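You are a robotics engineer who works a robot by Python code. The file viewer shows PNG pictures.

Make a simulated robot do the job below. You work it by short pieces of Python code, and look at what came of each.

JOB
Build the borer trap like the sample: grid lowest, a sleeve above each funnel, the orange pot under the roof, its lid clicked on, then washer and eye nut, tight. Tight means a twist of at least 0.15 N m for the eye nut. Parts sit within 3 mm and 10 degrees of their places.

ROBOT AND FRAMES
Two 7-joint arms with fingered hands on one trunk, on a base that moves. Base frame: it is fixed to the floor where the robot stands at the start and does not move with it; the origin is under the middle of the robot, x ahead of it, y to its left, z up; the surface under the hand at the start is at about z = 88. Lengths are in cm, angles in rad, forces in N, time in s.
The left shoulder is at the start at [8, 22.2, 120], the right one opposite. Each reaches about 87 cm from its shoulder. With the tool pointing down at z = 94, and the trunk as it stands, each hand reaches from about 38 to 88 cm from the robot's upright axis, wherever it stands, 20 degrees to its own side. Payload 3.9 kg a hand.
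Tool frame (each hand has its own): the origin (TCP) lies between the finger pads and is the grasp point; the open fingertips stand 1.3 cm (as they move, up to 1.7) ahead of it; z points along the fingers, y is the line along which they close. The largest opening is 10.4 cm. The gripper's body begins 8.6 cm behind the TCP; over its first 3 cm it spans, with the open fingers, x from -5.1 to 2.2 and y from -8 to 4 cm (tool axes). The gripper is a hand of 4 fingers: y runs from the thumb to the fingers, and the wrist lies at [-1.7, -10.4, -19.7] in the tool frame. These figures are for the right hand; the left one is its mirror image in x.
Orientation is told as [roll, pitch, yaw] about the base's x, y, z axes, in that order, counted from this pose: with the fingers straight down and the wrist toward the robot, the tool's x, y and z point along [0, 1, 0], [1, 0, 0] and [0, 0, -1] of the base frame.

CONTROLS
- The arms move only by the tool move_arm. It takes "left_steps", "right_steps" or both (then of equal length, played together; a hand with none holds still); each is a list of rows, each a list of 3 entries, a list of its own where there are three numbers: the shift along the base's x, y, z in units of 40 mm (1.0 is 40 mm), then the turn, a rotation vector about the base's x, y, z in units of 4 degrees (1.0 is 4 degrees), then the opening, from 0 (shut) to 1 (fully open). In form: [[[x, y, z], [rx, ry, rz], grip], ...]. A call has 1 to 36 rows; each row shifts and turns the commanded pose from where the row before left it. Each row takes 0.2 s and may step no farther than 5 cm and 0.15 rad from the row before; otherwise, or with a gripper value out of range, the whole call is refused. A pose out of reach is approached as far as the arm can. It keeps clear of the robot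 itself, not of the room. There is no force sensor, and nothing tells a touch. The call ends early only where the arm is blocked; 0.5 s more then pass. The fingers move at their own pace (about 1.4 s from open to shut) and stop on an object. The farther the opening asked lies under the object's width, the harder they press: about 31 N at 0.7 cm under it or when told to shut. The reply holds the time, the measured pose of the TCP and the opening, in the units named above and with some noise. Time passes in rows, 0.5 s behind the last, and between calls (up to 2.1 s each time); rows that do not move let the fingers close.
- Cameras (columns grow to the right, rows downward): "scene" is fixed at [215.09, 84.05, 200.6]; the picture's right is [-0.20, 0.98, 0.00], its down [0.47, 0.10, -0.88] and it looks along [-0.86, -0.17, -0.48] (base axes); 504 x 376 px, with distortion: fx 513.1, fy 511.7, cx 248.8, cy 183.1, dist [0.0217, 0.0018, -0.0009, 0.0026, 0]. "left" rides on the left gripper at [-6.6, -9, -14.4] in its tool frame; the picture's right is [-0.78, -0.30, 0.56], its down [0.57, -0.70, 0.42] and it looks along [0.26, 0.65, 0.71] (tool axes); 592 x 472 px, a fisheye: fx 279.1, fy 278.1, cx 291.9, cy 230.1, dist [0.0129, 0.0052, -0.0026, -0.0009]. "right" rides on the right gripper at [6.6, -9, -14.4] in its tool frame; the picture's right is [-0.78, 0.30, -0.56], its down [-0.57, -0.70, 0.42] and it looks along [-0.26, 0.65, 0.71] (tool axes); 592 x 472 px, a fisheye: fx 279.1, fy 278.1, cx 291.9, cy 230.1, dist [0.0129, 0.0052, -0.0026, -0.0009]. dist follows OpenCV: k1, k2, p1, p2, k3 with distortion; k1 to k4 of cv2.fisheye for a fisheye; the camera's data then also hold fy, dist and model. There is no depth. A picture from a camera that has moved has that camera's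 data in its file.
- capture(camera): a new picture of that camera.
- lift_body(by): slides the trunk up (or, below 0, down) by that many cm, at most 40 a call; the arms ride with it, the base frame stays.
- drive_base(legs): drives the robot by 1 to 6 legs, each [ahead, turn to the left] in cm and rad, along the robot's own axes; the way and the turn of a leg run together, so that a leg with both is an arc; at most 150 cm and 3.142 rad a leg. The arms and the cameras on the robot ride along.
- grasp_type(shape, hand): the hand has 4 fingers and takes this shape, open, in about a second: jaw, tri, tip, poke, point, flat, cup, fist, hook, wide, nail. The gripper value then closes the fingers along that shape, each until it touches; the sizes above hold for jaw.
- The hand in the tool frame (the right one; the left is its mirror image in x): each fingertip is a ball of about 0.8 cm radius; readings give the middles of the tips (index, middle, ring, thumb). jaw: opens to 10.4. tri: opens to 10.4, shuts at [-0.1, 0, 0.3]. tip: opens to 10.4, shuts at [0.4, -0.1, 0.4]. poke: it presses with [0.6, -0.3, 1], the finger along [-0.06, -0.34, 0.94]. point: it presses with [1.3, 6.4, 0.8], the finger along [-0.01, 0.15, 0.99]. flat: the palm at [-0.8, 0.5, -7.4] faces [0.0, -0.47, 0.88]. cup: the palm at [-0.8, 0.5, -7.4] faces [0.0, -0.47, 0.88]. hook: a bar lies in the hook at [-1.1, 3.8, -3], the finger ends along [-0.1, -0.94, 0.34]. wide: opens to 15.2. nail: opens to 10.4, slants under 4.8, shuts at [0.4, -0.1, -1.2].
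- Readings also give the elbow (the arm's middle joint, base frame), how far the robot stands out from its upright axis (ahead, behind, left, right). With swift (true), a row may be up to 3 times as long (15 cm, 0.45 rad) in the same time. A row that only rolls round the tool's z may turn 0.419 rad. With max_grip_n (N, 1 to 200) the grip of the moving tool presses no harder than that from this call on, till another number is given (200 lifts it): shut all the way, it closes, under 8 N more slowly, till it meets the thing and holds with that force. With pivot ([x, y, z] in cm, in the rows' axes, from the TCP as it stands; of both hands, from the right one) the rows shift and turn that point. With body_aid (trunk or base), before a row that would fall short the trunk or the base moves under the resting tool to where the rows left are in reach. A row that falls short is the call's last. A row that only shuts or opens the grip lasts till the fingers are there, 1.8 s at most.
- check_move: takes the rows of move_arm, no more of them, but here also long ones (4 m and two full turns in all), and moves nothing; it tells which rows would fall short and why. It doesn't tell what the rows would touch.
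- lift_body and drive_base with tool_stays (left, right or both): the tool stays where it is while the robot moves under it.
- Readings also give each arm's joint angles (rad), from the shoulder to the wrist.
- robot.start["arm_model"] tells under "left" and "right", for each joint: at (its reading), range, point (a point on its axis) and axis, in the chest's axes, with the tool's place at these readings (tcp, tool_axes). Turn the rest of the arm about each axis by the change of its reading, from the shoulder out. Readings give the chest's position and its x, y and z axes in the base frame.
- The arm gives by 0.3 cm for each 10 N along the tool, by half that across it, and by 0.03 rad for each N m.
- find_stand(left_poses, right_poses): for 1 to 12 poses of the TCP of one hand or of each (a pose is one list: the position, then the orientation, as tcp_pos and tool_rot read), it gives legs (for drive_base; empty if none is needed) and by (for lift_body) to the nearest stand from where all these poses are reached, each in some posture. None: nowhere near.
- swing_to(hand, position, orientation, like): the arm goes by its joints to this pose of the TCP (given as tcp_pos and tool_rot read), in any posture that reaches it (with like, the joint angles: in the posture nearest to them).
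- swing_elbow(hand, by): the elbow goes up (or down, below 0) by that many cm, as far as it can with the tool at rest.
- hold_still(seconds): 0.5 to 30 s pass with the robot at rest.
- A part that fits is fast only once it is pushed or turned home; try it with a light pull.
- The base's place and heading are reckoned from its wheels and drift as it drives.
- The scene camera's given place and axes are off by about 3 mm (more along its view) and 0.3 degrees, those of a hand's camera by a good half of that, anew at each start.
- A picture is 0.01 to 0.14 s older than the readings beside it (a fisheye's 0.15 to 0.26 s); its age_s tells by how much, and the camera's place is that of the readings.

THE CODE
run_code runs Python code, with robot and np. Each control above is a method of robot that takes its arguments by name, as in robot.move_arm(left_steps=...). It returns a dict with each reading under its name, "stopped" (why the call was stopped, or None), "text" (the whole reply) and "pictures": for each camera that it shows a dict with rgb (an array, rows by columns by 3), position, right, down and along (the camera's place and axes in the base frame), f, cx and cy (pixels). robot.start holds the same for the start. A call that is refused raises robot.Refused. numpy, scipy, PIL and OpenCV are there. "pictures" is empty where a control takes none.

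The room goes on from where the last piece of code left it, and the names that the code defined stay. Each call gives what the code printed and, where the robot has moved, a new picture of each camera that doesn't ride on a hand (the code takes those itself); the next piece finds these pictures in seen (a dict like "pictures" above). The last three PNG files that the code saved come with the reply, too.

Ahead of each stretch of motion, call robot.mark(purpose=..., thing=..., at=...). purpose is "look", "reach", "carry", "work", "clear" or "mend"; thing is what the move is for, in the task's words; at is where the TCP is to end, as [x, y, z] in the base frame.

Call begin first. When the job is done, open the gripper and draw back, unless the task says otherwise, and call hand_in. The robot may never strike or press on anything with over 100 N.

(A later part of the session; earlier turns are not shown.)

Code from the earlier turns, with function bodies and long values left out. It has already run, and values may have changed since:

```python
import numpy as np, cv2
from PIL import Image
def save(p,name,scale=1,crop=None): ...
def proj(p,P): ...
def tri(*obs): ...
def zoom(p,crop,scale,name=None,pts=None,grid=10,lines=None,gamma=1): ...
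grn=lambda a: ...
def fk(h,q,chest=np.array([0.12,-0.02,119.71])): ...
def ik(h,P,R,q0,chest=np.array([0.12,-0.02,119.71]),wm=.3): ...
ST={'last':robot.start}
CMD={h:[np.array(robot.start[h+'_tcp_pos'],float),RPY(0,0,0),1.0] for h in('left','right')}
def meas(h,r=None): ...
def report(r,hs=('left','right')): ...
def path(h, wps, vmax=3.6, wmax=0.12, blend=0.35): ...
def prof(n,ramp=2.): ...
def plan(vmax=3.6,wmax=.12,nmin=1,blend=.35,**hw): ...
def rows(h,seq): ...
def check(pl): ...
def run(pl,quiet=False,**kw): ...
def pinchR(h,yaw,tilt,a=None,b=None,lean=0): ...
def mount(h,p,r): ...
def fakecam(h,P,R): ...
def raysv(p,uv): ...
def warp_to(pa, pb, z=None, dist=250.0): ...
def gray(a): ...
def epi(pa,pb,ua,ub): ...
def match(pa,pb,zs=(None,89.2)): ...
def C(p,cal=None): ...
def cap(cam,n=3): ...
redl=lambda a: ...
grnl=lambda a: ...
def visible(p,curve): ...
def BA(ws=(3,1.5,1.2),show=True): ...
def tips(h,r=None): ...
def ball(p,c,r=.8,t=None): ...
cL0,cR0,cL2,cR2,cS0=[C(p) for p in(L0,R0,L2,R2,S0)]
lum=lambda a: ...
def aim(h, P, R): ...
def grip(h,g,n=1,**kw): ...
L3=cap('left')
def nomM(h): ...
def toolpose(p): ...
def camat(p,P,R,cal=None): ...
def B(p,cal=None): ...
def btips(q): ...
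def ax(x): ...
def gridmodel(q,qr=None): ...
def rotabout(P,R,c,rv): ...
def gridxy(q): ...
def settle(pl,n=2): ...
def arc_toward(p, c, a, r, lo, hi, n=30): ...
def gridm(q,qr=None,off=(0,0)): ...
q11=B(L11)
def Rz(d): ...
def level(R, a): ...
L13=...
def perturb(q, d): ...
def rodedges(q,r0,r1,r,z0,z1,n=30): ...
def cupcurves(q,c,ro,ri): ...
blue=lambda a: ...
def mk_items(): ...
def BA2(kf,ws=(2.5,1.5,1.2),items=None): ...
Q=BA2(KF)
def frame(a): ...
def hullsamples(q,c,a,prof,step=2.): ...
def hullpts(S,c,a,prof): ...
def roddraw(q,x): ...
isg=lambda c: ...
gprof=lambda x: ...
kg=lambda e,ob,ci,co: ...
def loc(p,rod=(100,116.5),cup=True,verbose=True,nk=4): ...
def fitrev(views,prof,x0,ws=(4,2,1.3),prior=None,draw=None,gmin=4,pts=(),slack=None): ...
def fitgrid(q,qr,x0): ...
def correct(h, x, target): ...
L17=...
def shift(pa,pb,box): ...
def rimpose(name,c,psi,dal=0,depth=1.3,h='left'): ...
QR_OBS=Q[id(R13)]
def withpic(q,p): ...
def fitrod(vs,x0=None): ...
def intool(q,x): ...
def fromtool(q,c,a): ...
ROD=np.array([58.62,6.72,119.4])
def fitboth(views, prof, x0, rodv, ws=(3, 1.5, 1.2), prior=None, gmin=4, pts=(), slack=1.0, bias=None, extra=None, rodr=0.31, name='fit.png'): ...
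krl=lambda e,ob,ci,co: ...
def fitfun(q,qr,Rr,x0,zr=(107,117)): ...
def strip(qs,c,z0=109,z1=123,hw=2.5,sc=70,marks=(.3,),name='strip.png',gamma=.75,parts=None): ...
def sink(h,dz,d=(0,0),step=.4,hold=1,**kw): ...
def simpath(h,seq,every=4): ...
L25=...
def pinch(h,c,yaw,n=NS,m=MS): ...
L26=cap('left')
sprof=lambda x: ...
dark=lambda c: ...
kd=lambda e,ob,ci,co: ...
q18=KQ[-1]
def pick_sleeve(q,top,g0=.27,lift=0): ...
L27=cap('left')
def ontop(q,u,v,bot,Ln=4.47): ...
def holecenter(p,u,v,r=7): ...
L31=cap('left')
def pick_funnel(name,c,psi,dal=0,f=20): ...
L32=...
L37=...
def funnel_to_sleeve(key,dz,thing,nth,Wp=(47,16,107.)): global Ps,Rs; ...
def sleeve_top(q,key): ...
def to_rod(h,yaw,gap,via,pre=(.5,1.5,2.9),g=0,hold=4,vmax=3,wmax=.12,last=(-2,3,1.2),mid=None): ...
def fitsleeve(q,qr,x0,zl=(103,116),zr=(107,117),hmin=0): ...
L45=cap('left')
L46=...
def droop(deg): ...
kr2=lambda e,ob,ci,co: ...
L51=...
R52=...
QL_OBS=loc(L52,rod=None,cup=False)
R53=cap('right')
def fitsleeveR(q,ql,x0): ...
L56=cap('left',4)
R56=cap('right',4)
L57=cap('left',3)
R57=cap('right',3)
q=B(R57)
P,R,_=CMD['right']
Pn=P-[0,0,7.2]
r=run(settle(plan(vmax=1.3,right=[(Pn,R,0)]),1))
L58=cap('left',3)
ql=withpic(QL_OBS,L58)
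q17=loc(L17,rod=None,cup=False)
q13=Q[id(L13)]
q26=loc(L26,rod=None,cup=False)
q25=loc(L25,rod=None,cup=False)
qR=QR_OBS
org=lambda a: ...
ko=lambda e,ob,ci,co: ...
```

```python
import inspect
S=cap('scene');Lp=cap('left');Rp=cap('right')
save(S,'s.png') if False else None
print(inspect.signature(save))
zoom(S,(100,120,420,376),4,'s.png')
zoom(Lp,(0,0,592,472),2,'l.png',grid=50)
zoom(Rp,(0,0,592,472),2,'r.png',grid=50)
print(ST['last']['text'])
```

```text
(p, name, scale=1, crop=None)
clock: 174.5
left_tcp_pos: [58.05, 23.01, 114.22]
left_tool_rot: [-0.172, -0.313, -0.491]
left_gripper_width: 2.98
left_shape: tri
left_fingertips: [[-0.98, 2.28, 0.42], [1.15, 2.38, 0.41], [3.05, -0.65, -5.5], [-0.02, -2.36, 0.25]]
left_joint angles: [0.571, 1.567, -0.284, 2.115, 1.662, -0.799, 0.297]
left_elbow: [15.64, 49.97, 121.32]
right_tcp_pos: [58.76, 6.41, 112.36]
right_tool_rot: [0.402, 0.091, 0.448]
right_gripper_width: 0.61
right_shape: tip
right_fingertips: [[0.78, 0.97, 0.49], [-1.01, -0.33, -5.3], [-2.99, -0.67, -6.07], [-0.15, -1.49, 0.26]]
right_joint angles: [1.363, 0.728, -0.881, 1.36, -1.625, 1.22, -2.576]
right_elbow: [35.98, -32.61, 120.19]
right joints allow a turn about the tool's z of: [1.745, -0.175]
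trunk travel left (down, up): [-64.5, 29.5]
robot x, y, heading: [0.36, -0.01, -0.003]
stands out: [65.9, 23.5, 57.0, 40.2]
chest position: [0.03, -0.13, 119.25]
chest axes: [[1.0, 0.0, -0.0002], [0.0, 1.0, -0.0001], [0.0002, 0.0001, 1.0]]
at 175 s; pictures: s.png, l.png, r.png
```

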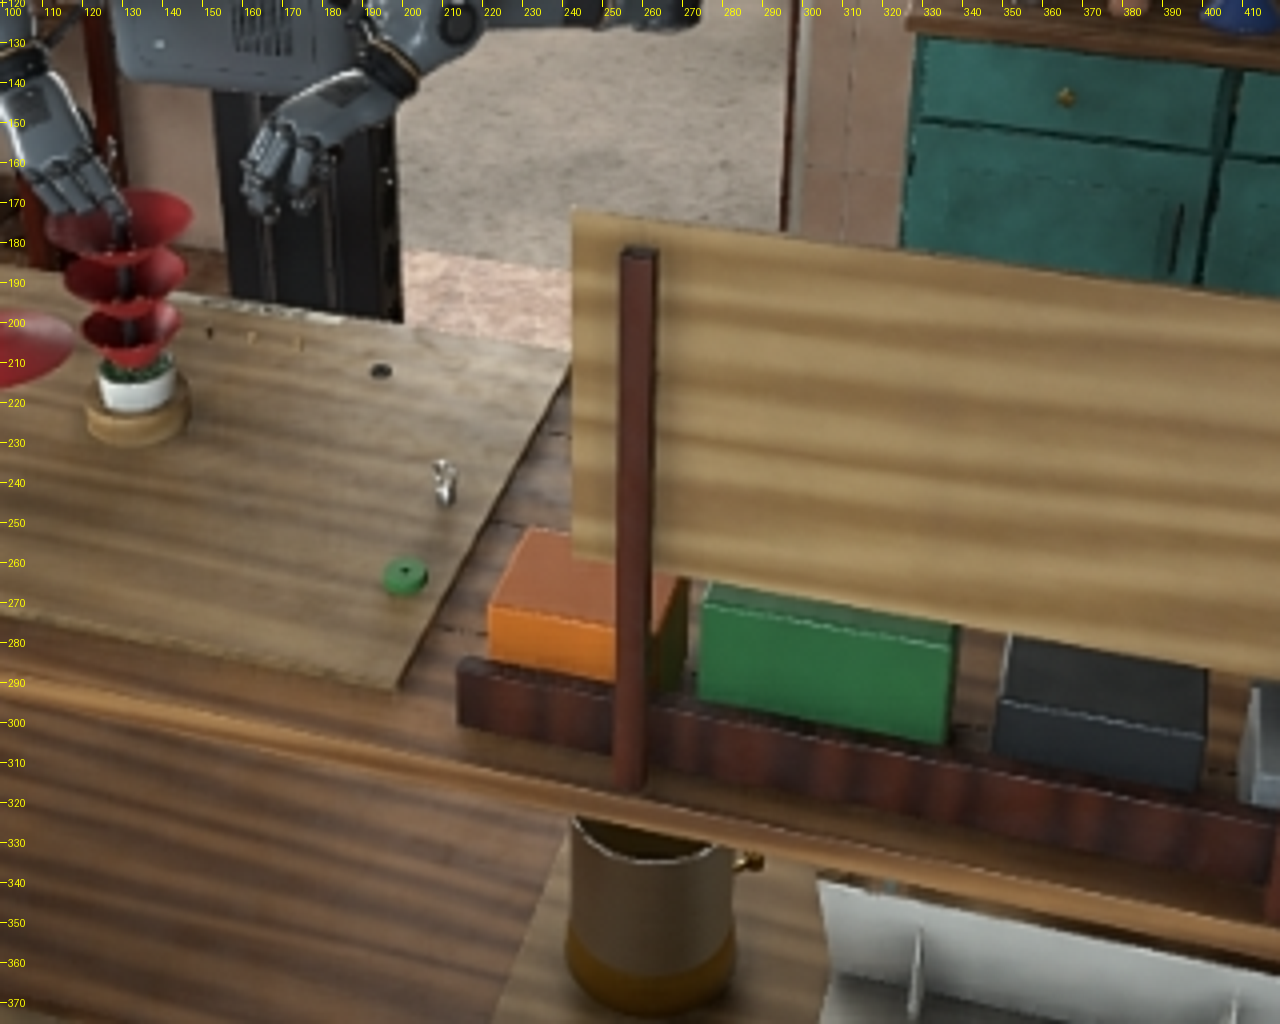

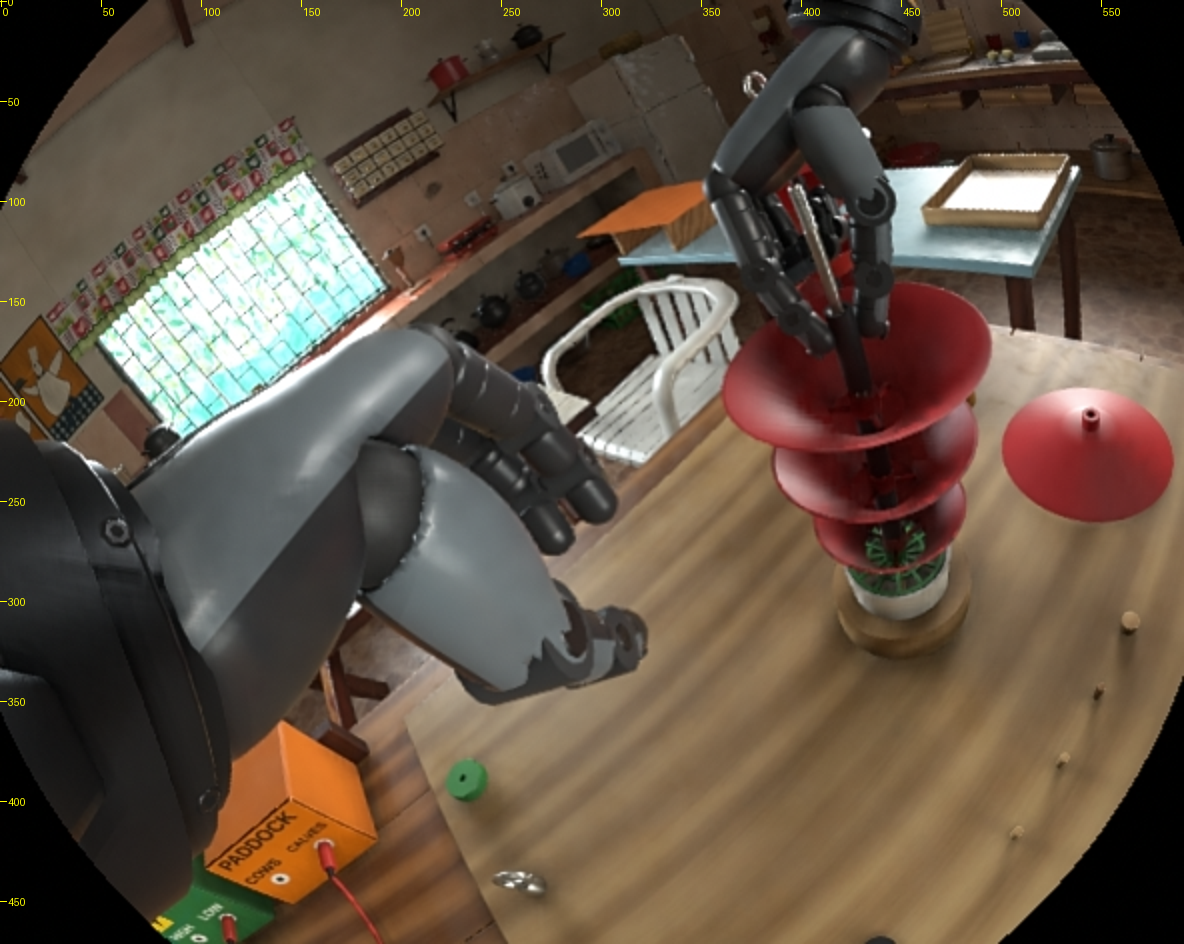

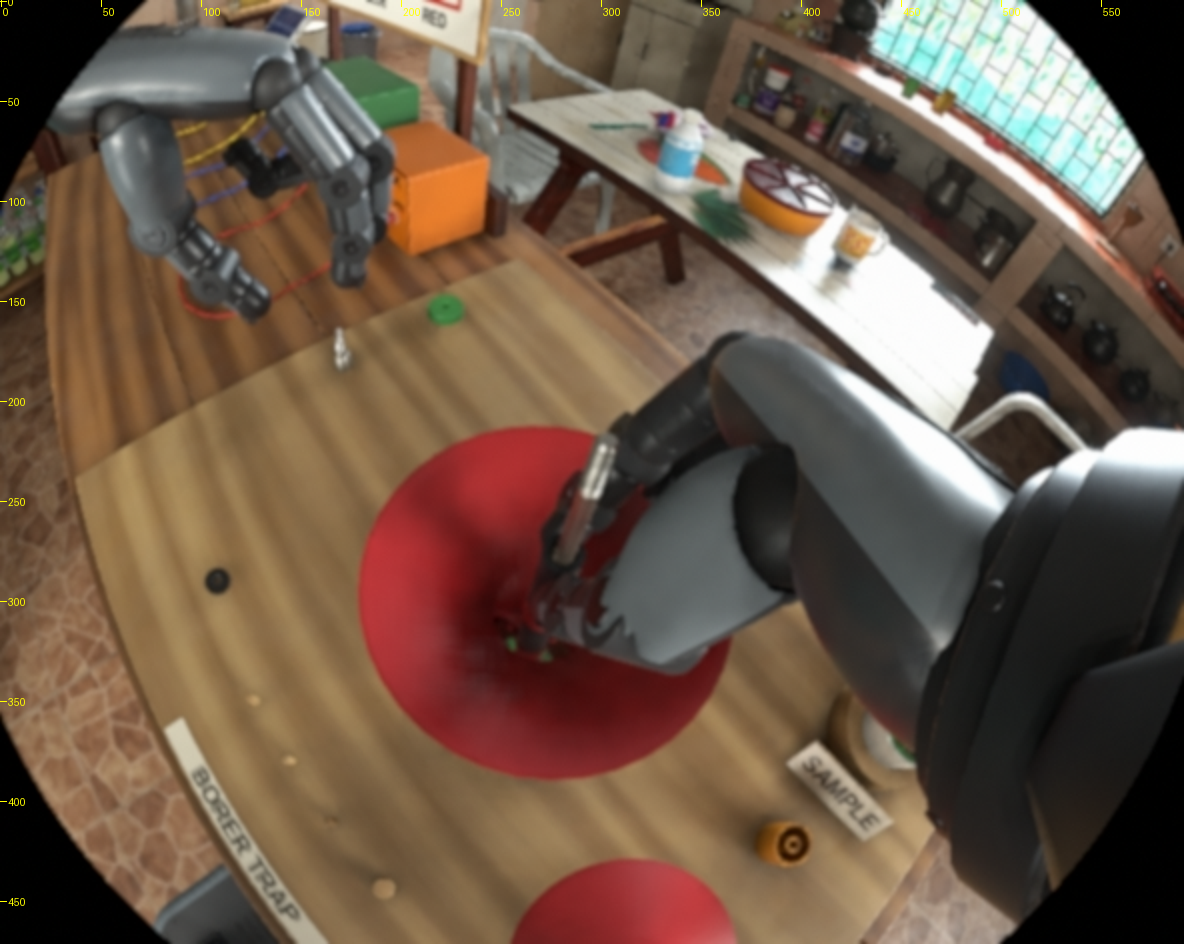

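```python
qR60=loc(Rp,rod=None,cup=False)
def montage(ims,name):
    out=Image.new('RGB',(sum(i.width+4 for i in ims),max(i.height for i in ims)));o=0
    for i in ims:out.paste(i,(o,0));o+=i.width+4
    out.save(name)
def around(q,c,r=25,sc=8,**kw):
    u,v=proj(q,np.array(c,float)).round().astype(int)
    H,W=q['rgb'].shape[:2]
    return zoom(q,(max(u-r,0),max(v-r,0),min(u+r,W),min(v+r,H)),sc,**kw)
olds={k:v for k,v in globals().items() if isinstance(v,dict) and 'rgb' in v and 'position' in v}
pot=np.array([63.2,-15.5,90.6])
for k,q in olds.items():
    try:
        u=proj(q,pot);print(k,q.get('cam'),q['position'].round(0),u.round(0),round(np.linalg.norm(q['position']-pot)),end=' | ')
    except Exception as e: pass
zoom(qR60,(370,340,470,445),10,'a.png',gamma=.8)
```

```text
loc right [ 0.03  0.04 -0.09  0.1  -0.07 -0.07] sd [0.02 0.03 0.03 0.04 0.02 0.01] [(26, 0.06), (75, 0.16), (80, 0.27), (73, 0.23), (96, 0.22)]
S0 scene [215.  84. 201.] [ 77. 222.] 212 | L0 left [ 38.  33. 144.] [555. 131.] 76 | R0 right [ 47.   2. 146.] [231. 334.] 60 | p left [ 44.  26. 126.] [478. 196.] 58 | L1 left [ 38.  33. 144.] [555. 131.] 76 | R1 right [ 47.   2. 146.] [231. 334.] 60 | qR right [ 43. -10. 124.] [260. 404.] 40 | q right [ 52.   3. 136.] [368. 419.] 51 | L2 left [ 64.  34. 113.] [607. 177.] 54 | R2 right [ 43. -10. 124.] [261. 408.] 40 | b left [ 64.  34. 113.] [607. 177.] 54 | cL0 left [ 39.  33. 144.] [557. 131.] 76 | cR0 right [ 47.   2. 146.] [230. 333.] 61 | cL2 left [ 64.  34. 112.] [610. 177.] 54 | cR2 right [ 43. -10. 124.] [259. 406.] 40 | cS0 scene [215.  84. 201.] [ 76. 220.] 213 | L3 left [ 64.  34. 107.] [628. 149.] 52 | R3 right [ 43. -10. 124.] [261. 407.] 40 | L4 left [ 65.  34. 107.] [628. 151.] 53 | R4 right [ 43. -10. 124.] [260. 408.] 40 | qr right [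 43. -10. 124.] [260. 404.] 40 | L5 left [ 65.  34. 107.] [629. 151.] 52 | R5 right [ 43. -10. 124.] [261. 407.] 40 | L6 left [ 66.  33. 108.] [631. 151.] 51 | R6 right [ 43. -10. 124.] [261. 408.] 40 | L7 left [ 66.  33. 108.] [628. 152.] 51 | R7 right [ 43. -10. 124.] [261. 407.] 40 | L8 left [ 66.  32. 108.] [626. 154.] 51 | R8 right [ 43. -10. 124.] [260. 408.] 40 | L9 left [ 67.  33. 108.] [631. 157.] 51 | R9 right [ 43. -10. 124.] [260. 408.] 40 | L10 left [ 67.  33. 108.] [633. 153.] 52 | R10 right [ 43. -10. 124.] [260. 407.] 40 | L11 left [ 67.  33. 108.] [634. 153.] 52 | R11 right [ 43. -10. 124.] [260. 407.] 40 | L12 left [ 67.  33. 111.] [622. 171.] 53 | R12 right [ 43. -10. 124.] [260. 407.] 40 | q11 left [ 67.  33. 107.] [637. 154.] 51 | qq left [ 67.  33. 111.] [624. 171.] 53 | L13 left [ 53.   9. 140.] [390. 244.] 56 | R13 right [ 43. -10. 124.] [260. 407.] 40 | L14 left [ 53.   9. 138.] [397. 241.] 55 | R14 right [ 43. -10. 124.] [260. 407.] 40 | L15 left [ 53.   9. 138.] [400. 239.] 54 | R15 right [ 43. -10. 124.] [260. 407.] 40 | L16 left [ 53.   9. 137.] [400. 235.] 53 | R16 right [ 43. -10. 124.] [260. 407.] 40 | L17 left [ 53.   9. 114.] [426. 142.] 35 | R17 right [ 43. -10. 124.] [260. 407.] 40 | QR_OBS right [ 43. -10. 124.] [260. 404.] 40 | L18 left [ 44.  28. 120.] [409. 129.] 56 | R18 right [ 43. -10. 124.] [260. 407.] 40 | L19 left [ 26.  51. 101.] [343. 168.] 77 | L20 left [27. 49. 98.] [336. 160.] 75 | L21 left [ 27.  49. 104.] [352. 178.] 75 | L22 left [ 42.  20. 129.] [452. 325.] 56 | R22 right [ 43. -10. 124.] [260. 407.] 40 | L23 left [ 42.  20. 128.] [452. 322.] 56 | R23 right [ 43. -10. 124.] [260. 407.] 40 | L24 left [ 42.  20. 125.] [448. 313.] 54 | R24 right [ 43. -10. 124.] [260. 407.] 40 | L25 left [ 42.  20. 104.] [387. 222.] 44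 | R25 right [ 43. -10. 124.] [260. 407.] 40 | L26 left [ 37.  20. 112.] [378.  69.] 49 | R26 right [ 43. -10. 124.] [260. 407.] 40 | q18 left [ 44.  27. 120.] [409. 127.] 55 | L27 left [ 37.  20. 109.] [380.  56.] 48 | L28 left [ 51.  10. 140.] [400. 264.] 57 | R28 right [ 43. -10. 124.] [260. 407.] 40 | L29 left [ 51.  10. 136.] [405. 252.] 53 | R29 right [ 43. -10. 124.] [260. 407.] 40 | L30 left [ 51.  10. 117.] [422. 179.] 39 | R30 right [ 43. -10. 124.] [260. 407.] 40 | L31 left [39. 46. 98.] [398. 178.] 67 | R31 right [ 43. -10. 124.] [260. 407.] 40 | L32 left [ 41.  43. 102.] [410. 189.] 64 | L33 left [ 43.  23. 126.] [460. 366.] 56 | R33 right [ 43. -10. 124.] [260. 407.] 40 | L34 left [ 42.  23. 124.] [459. 366.] 55 | R34 right [ 43. -10. 124.] [260. 407.] 40 | L35 left [ 42.  23. 124.] [459. 366.] 55 | R35 right [ 43. -10. 124.] [260. 407.] 40 | L36 left [ 43.  23. 122.] [455. 356.] 54 | R36 right [ 43. -10. 124.] [260. 407.] 40 | L37 left [ 43.  23. 107.] [418. 290.] 47 | R37 right [ 43. -10. 124.] [260. 407.] 40 | L38 left [ 36.  16. 112.] [358.  88.] 47 | R38 right [ 43. -10. 124.] [260. 407.] 40 | L39 left [ 36.  16. 109.] [359.  71.] 45 | L40 left [ 52.   9. 141.] [395. 253.] 57 | R40 right [ 43. -10. 124.] [260. 407.] 40 | L41 left [ 52.  10. 140.] [396. 255.] 56 | R41 right [ 43. -10. 124.] [260. 407.] 40 | L42 left [ 52.  10. 140.] [397. 255.] 57 | R42 right [ 43. -10. 124.] [260. 407.] 40 | L43 left [ 52.   9. 136.] [400. 246.] 53 | R43 right [ 43. -10. 124.] [260. 407.] 40 | R44 right [ 43. -10. 124.] [260. 407.] 40 | L45 left [57. 21. 99.] [525. 130.] 38 | R45 right [ 43. -10. 124.] [260. 407.] 40 | L46 left [ 59.  19. 102.] [555. 152.] 37 | R46 right [ 43. -10. 124.] [260. 407.] 40 | L47 left [ 41.  23. 124.] [492. 370.] 55 | R47 right [ 43. -10. 124.]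 [260. 407.] 40 | L48 left [ 41.  23. 122.] [489. 364.] 55 | R48 right [ 43. -10. 124.] [260. 407.] 40 | L49 left [ 41.  23. 122.] [489. 364.] 55 | R49 right [ 43. -10. 124.] [260. 407.] 40 | L50 left [ 41.  23. 119.] [482. 354.] 53 | R50 right [ 43. -10. 124.] [260. 407.] 40 | L51 left [ 41.  23. 110.] [454. 316.] 49 | R51 right [ 43. -10. 124.] [260. 407.] 40 | L52 left [ 44.  26. 126.] [478. 194.] 58 | R52 right [ 36.   5. 112.] [515. 298.] 40 | QL_OBS left [ 45.  26. 126.] [479. 193.] 57 | R53 right [ 36.   5. 109.] [533. 285.] 39 | L53 left [ 44.  26. 126.] [478. 194.] 58 | ql left [ 45.  26. 126.] [479. 193.] 57 | L54 left [ 44.  26. 126.] [478. 194.] 58 | R54 right [ 52.   4. 141.] [353. 419.] 55 | L55 left [ 44.  26. 126.] [478. 194.] 58 | R55 right [ 52.   4. 140.] [361. 422.] 54 | L56 left [ 44.  26. 126.] [478. 194.] 58 | R56 right [ 52.   4. 140.] [361. 420.] 54 | L57 left [ 44.  26. 126.] [478. 194.] 58 | R57 right [ 52.   3. 136.] [369. 422.] 51 | L58 left [ 44.  26. 126.] [478. 194.] 58 | q17 left [ 53.   9. 113.] [427. 139.] 35 | q13 left [ 53.   9. 139.] [391. 243.] 55 | q26 left [ 37.  20. 111.] [379.  67.] 49 | q25 left [ 42.  20. 104.] [387. 221.] 43 | S scene [215.  84. 201.] [ 77. 222.] 212 | Lp left [ 44.  26. 126.] [478. 194.] 58 | Rp right [ 52.   4. 129.] [393. 424.] 44 | qR60 right [ 52.   4. 129.] [392. 421.] 44 |
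at 175 s; pictures: a.png
```

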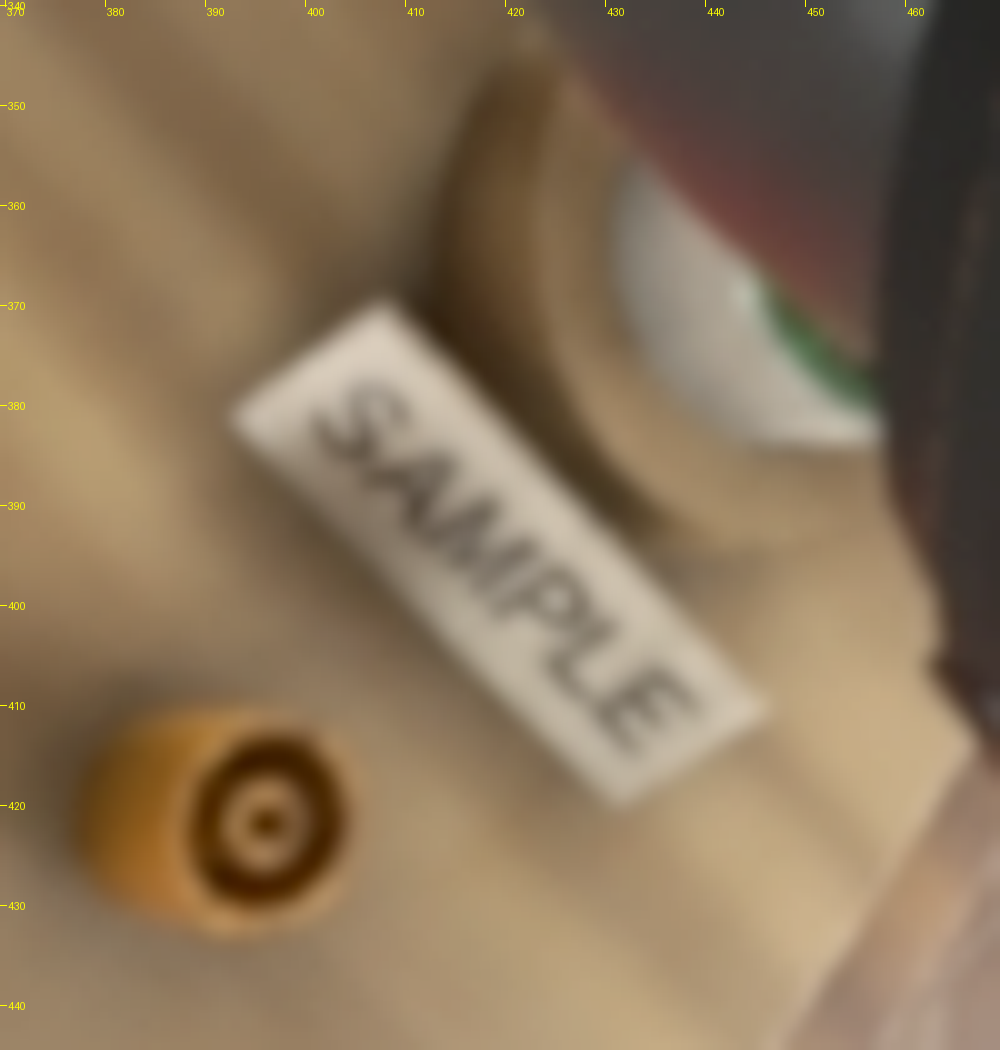

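```python
q45=B(L45);q46=B(L46);q52r=B(R52);q53r=B(R53)
montage([around(QR_OBS,[66,-15,91],45,7,gamma=.8),around(q17,[66,-15,91],45,7,gamma=.8)],'a.png')
montage([around(q45,[66,-15,91],45,7,gamma=.8),around(q53r,[66,-15,91],45,7,gamma=.8)],'b.png')
montage([around(q17,[75.85,-17.6,116],60,6,gamma=.7),around(q25,[75.85,-17.6,116],45,8,gamma=.7)],'c.png')
```

```text
Traceback (most recent call last):
  File "code95", line 5, in <module>
    montage([around(q17,[75.85,-17.6,116],60,6,gamma=.7),around(q25,[75.85,-17.6,116],45,8,gamma=.7)],'c.png')
             ~~~~~~^^^^^^^^^^^^^^^^^^^^^^^^^^^^^^^^^^^^^
  File "code94", line 10, in around
    return zoom(q,(max(u-r,0),max(v-r,0),min(u+r,W),min(v+r,H)),sc,**kw)
  File "code2", line 46, in zoom
    im=Image.fromarray(a).crop((x0,y0,x1,y1)).resize(((x1-x0)*scale,(y1-y0)*scale),Image.BICUBIC)
       ~~~~~~~~~~~~~~~~~~~~~~~^^^^^^^^^^^^^^^
ValueError: Coordinate 'lower' is less than 'upper'
at 175 s; pictures: a.png, b.png
```

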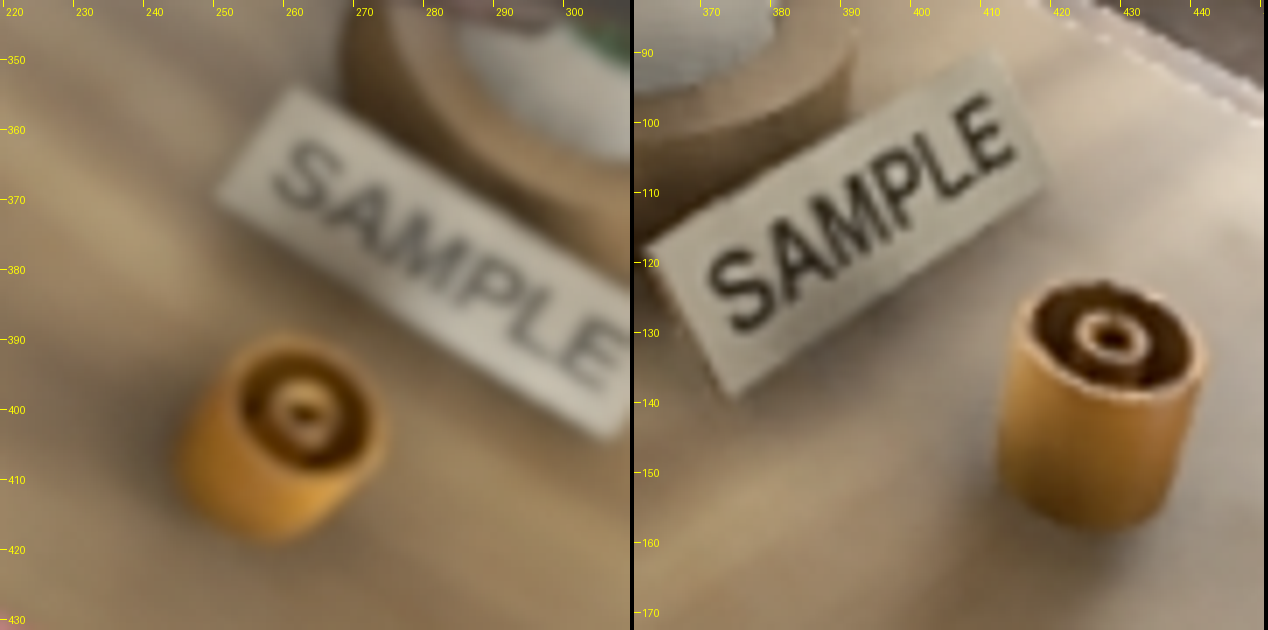

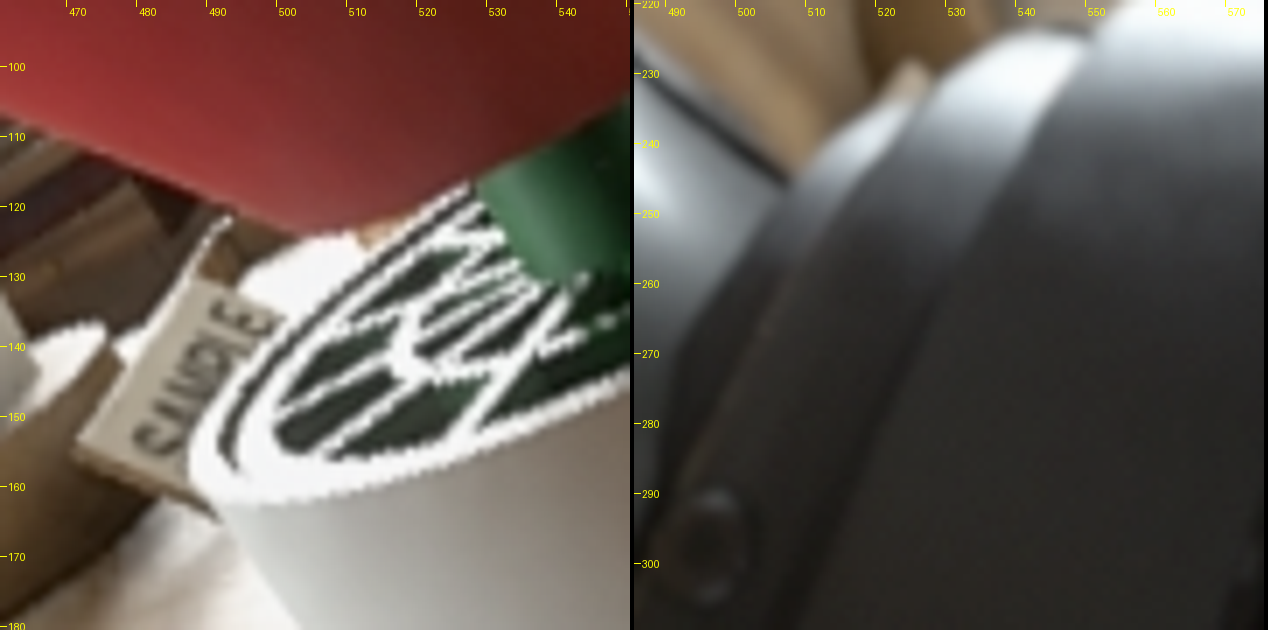

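```python
print('lab top S',tri((qR60,407.7,369),(QR_OBS,261,353.5),(q17,361.5,117.8)))
print('lab bot S',tri((qR60,392,381),(QR_OBS,249.8,369),(q17,374.5,140)))
print('lab top E',tri((qR60,446.8,410.3),(q17,411.5,89.5)))
print('lab bot E',tri((qR60,431.5,420.5),(QR_OBS,307,405),(q17,420,108)))
print('pot hole',tri((qR60,396,421.7),(QR_OBS,263.2,400.7),(q17,428.8,130.7)))
profpot=lambda x:[[(x[5],0),(x[6],x[7])]]
xp=fitrev([(q,0,org,ko) for q in (qR60,QR_OBS,q17)],profpot,[63.2,-15.5,89.1,0,0,1.55,1.6,2.9],ws=(2.5,1.5,1.2),prior=lambda x:np.r_[(x[2]-89.1)/.05,x[3:5]/.002],draw=True,pts=[(qR60,lambda x:x[7],396,421.7,.5),(QR_OBS,lambda x:x[7],263.2,400.7,.5),(q17,lambda x:x[7],428.8,130.7,.5)])
ims=[]
for q in (q25,q18,q26,B(L31),B(L37)):
    u=proj(q,np.array([75.85,-17.6,116]));print(u)
    if 0<u[1]<470: ims.append(around(q,[75.85,-17.6,116],40,8,gamma=.7))
montage(ims[:3],'c.png')
```

```text
lab top S (array([ 70.69, -12.26,  91.55]), [0.07, 0.07, 0.04])
lab bot S (array([ 68.48, -12.05,  89.43]), [0.02, 0.05, 0.07])
lab top E (array([ 70.05, -22.73,  91.14]), [0.04, 0.04])
lab bot E (array([ 68.02, -22.43,  89.01]), [0.09, 0.04, 0.08])
pot hole (array([ 63.18, -15.49,  91.94]), [0.02, 0.02, 0.02])
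fit [63.185, -15.495, 89.081, 0.0, -0.0, 1.565, 1.697, 2.769] px [ 0.22  0.02  0.16 -0.15 -0.07  0.62] sd [0.047, 0.052, 0.046, 0.002, 0.002, 0.017, 0.015, 0.038] [(39, 0.17), (44, 0.13), (45, 0.18)]
[248.03 134.5 ]
[306.22  12.4 ]
[315.51 -82.97]
[302.7  121.71]
[289.13 196.93]
at 175 s; pictures: c.png
```

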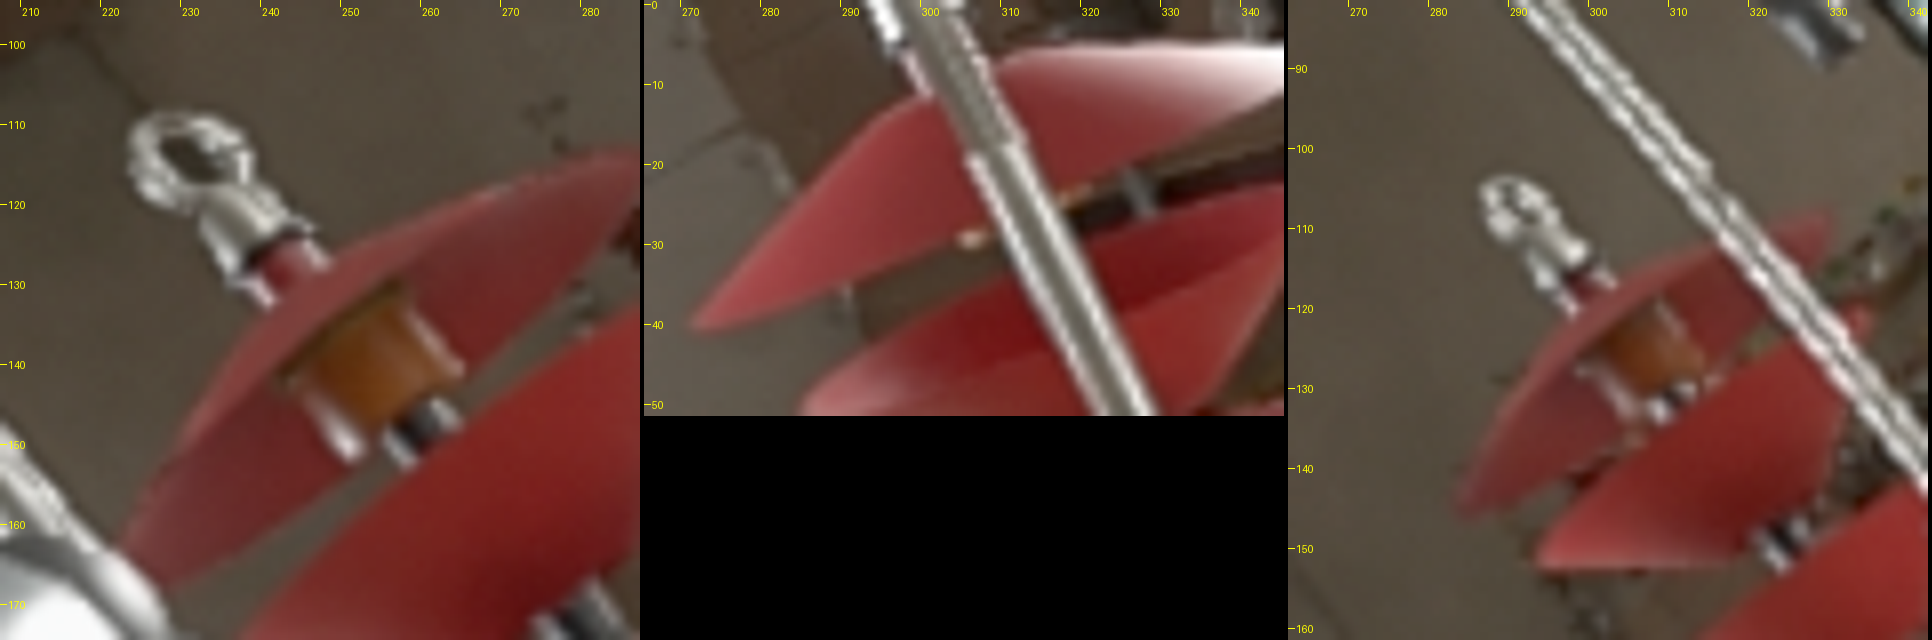

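```python
strip([q25,B(L37),B(L51),B(L31)],np.array([75.85,-17.6,0]),110,125,3.2,marks=(.3,1.6),name='strip.png',gamma=.6)
lid=np.array([78.26,39.47,89.8]);nut=np.array([65.3,38.6,92]);wsh=np.array([45.87,27.43,89.4])
for nm,c in (('lid',lid),('nut',nut),('wsh',wsh)):
    L=[]
    for k,q in olds.items():
        u=proj(q,c)
        if q.get('cam')!='scene' and 10<u[0]<580 and 10<u[1]<462 and np.hypot(u[0]-292,u[1]-230)<310:L.append((round(np.linalg.norm(q['position']-c)),k,u.round(0).tolist()))
    print(nm,sorted(L)[:22])
```

```text
lid [(22, 'L10', [194.0, 273.0]), (22, 'L11', [194.0, 273.0]), (22, 'L5', [195.0, 266.0]), (22, 'L6', [188.0, 269.0]), (22, 'q11', [190.0, 276.0]), (23, 'L3', [200.0, 261.0]), (23, 'L4', [201.0, 263.0]), (23, 'L7', [187.0, 269.0]), (23, 'L8', [183.0, 272.0]), (23, 'L9', [192.0, 278.0]), (25, 'L12', [215.0, 289.0]), (25, 'qq', [213.0, 292.0]), (27, 'L2', [222.0, 288.0]), (27, 'b', [222.0, 288.0]), (27, 'cL2', [220.0, 289.0]), (40, 'L31', [190.0, 375.0]), (40, 'L32', [197.0, 404.0]), (46, 'L17', [43.0, 345.0]), (46, 'q17', [41.0, 345.0]), (47, 'L18', [181.0, 361.0]), (47, 'q18', [181.0, 362.0]), (49, 'L27', [49.0, 212.0])]
nut [(16, 'L3', [262.0, 422.0]), (16, 'L4', [264.0, 424.0]), (16, 'L5', [256.0, 430.0]), (16, 'q11', [259.0, 452.0]), (17, 'L10', [262.0, 443.0]), (17, 'L11', [262.0, 443.0]), (17, 'L6', [252.0, 436.0]), (17, 'L7', [248.0, 431.0]), (17, 'L8', [241.0, 433.0]), (17, 'L9', [258.0, 443.0]), (20, 'L12', [279.0, 432.0]), (20, 'qq', [278.0, 439.0]), (21, 'L2', [278.0, 414.0]), (21, 'b', [278.0, 414.0]), (21, 'cL2', [278.0, 419.0]), (27, 'L32', [229.0, 401.0]), (28, 'L31', [218.0, 358.0]), (37, 'L18', [220.0, 404.0]), (37, 'q18', [219.0, 405.0]), (38, 'L27', [45.0, 259.0]), (38, 'q17', [56.0, 429.0]), (39, 'L17', [58.0, 428.0])]
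wsh [(21, 'L32', [489.0, 298.0]), (22, 'L31', [455.0, 248.0]), (23, 'L27', [192.0, 354.0]), (25, 'L26', [206.0, 355.0]), (25, 'L39', [148.0, 379.0]), (25, 'q26', [204.0, 356.0]), (27, 'L38', [169.0, 384.0]), (30, 'L20', [326.0, 237.0]), (30, 'q18', [419.0, 414.0]), (31, 'L18', [417.0, 413.0]), (32, 'L21', [361.0, 278.0]), (32, 'R53', [156.0, 151.0]), (33, 'L19', [341.0, 249.0]), (34, 'R52', [158.0, 173.0]), (47, 'Rp', [109.0, 292.0]), (47, 'qR60', [109.0, 290.0]), (53, 'R57', [123.0, 306.0]), (53, 'q', [123.0, 304.0]), (55, 'L0', [469.0, 311.0]), (55, 'L1', [469.0, 311.0]), (55, 'cL0', [470.0, 313.0]), (56, 'R55', [129.0, 314.0])]
at 175 s; pictures: strip.png
```

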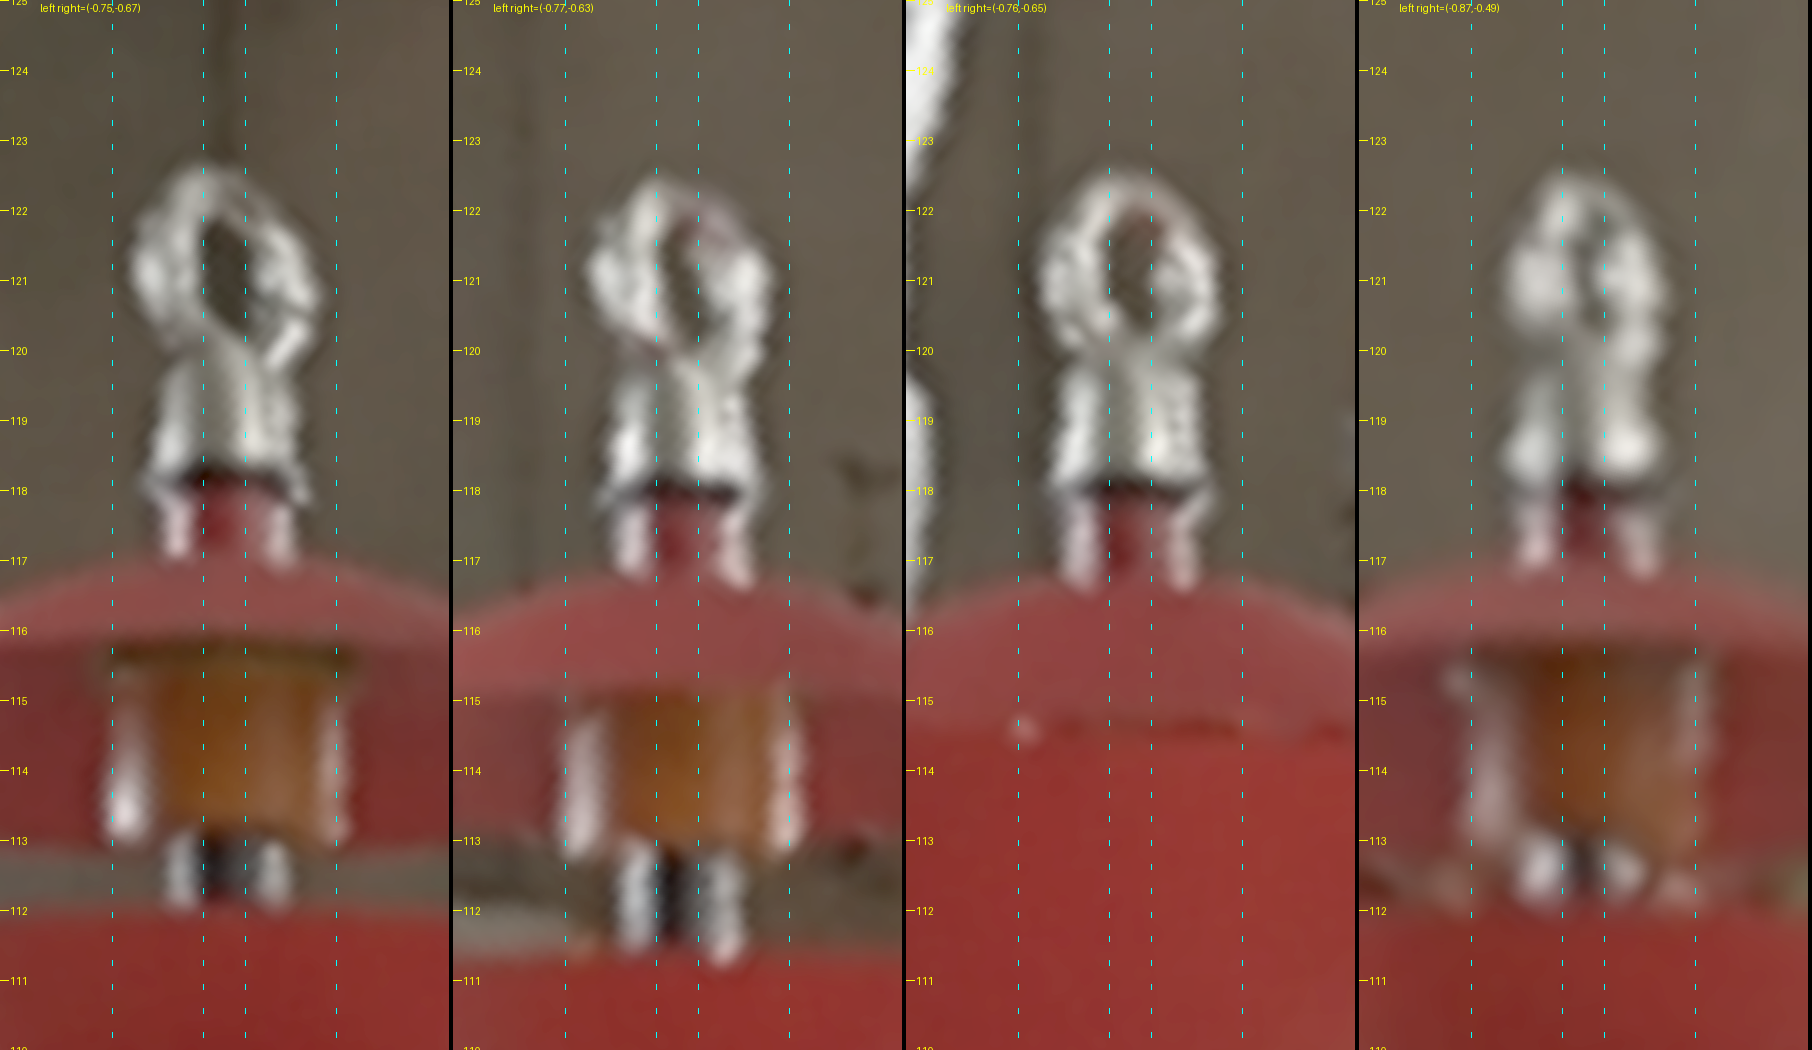

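```python
q31=loc(L31,rod=None,cup=False);q32=loc(L32,rod=None,cup=False);q27=loc(L27,rod=None,cup=False)
montage([around(q11,lid,35,9,gamma=.8),around(cL2,lid,35,9,gamma=.8),around(q31,lid,25,12,gamma=.8)],'a.png')
montage([around(B(L3),nut,48,7,gamma=.8),around(cL2,nut,45,7,gamma=.8),around(q31,nut,40,8,gamma=.8)],'b.png')
montage([around(q31,wsh,25,12,gamma=.6),around(q32,wsh,25,12,gamma=.6),around(q27,wsh,25,12,gamma=.6)],'c.png')
```

```text
loc left [-0.04  0.12 -0.02 -0.   -0.07 -0.01] sd [0.06 0.06 0.05 0.05 0.05 0.05] [(46, 0.27), (50, 0.28)]
loc left [ 0.02  0.14 -0.06  0.02  0.03  0.07] sd [0.04 0.05 0.05 0.05 0.04 0.05] [(48, 0.28), (51, 0.17), (7, 0.05)]
loc left [-0.03  0.09  0.03  0.04 -0.03  0.02] sd [0.01 0.01 0.02 0.03 0.01 0.01] [(54, 0.09), (68, 0.14), (28, 0.23), (21, 0.24), (144, 0.09)]
at 175 s; pictures: a.png, b.png, c.png
```

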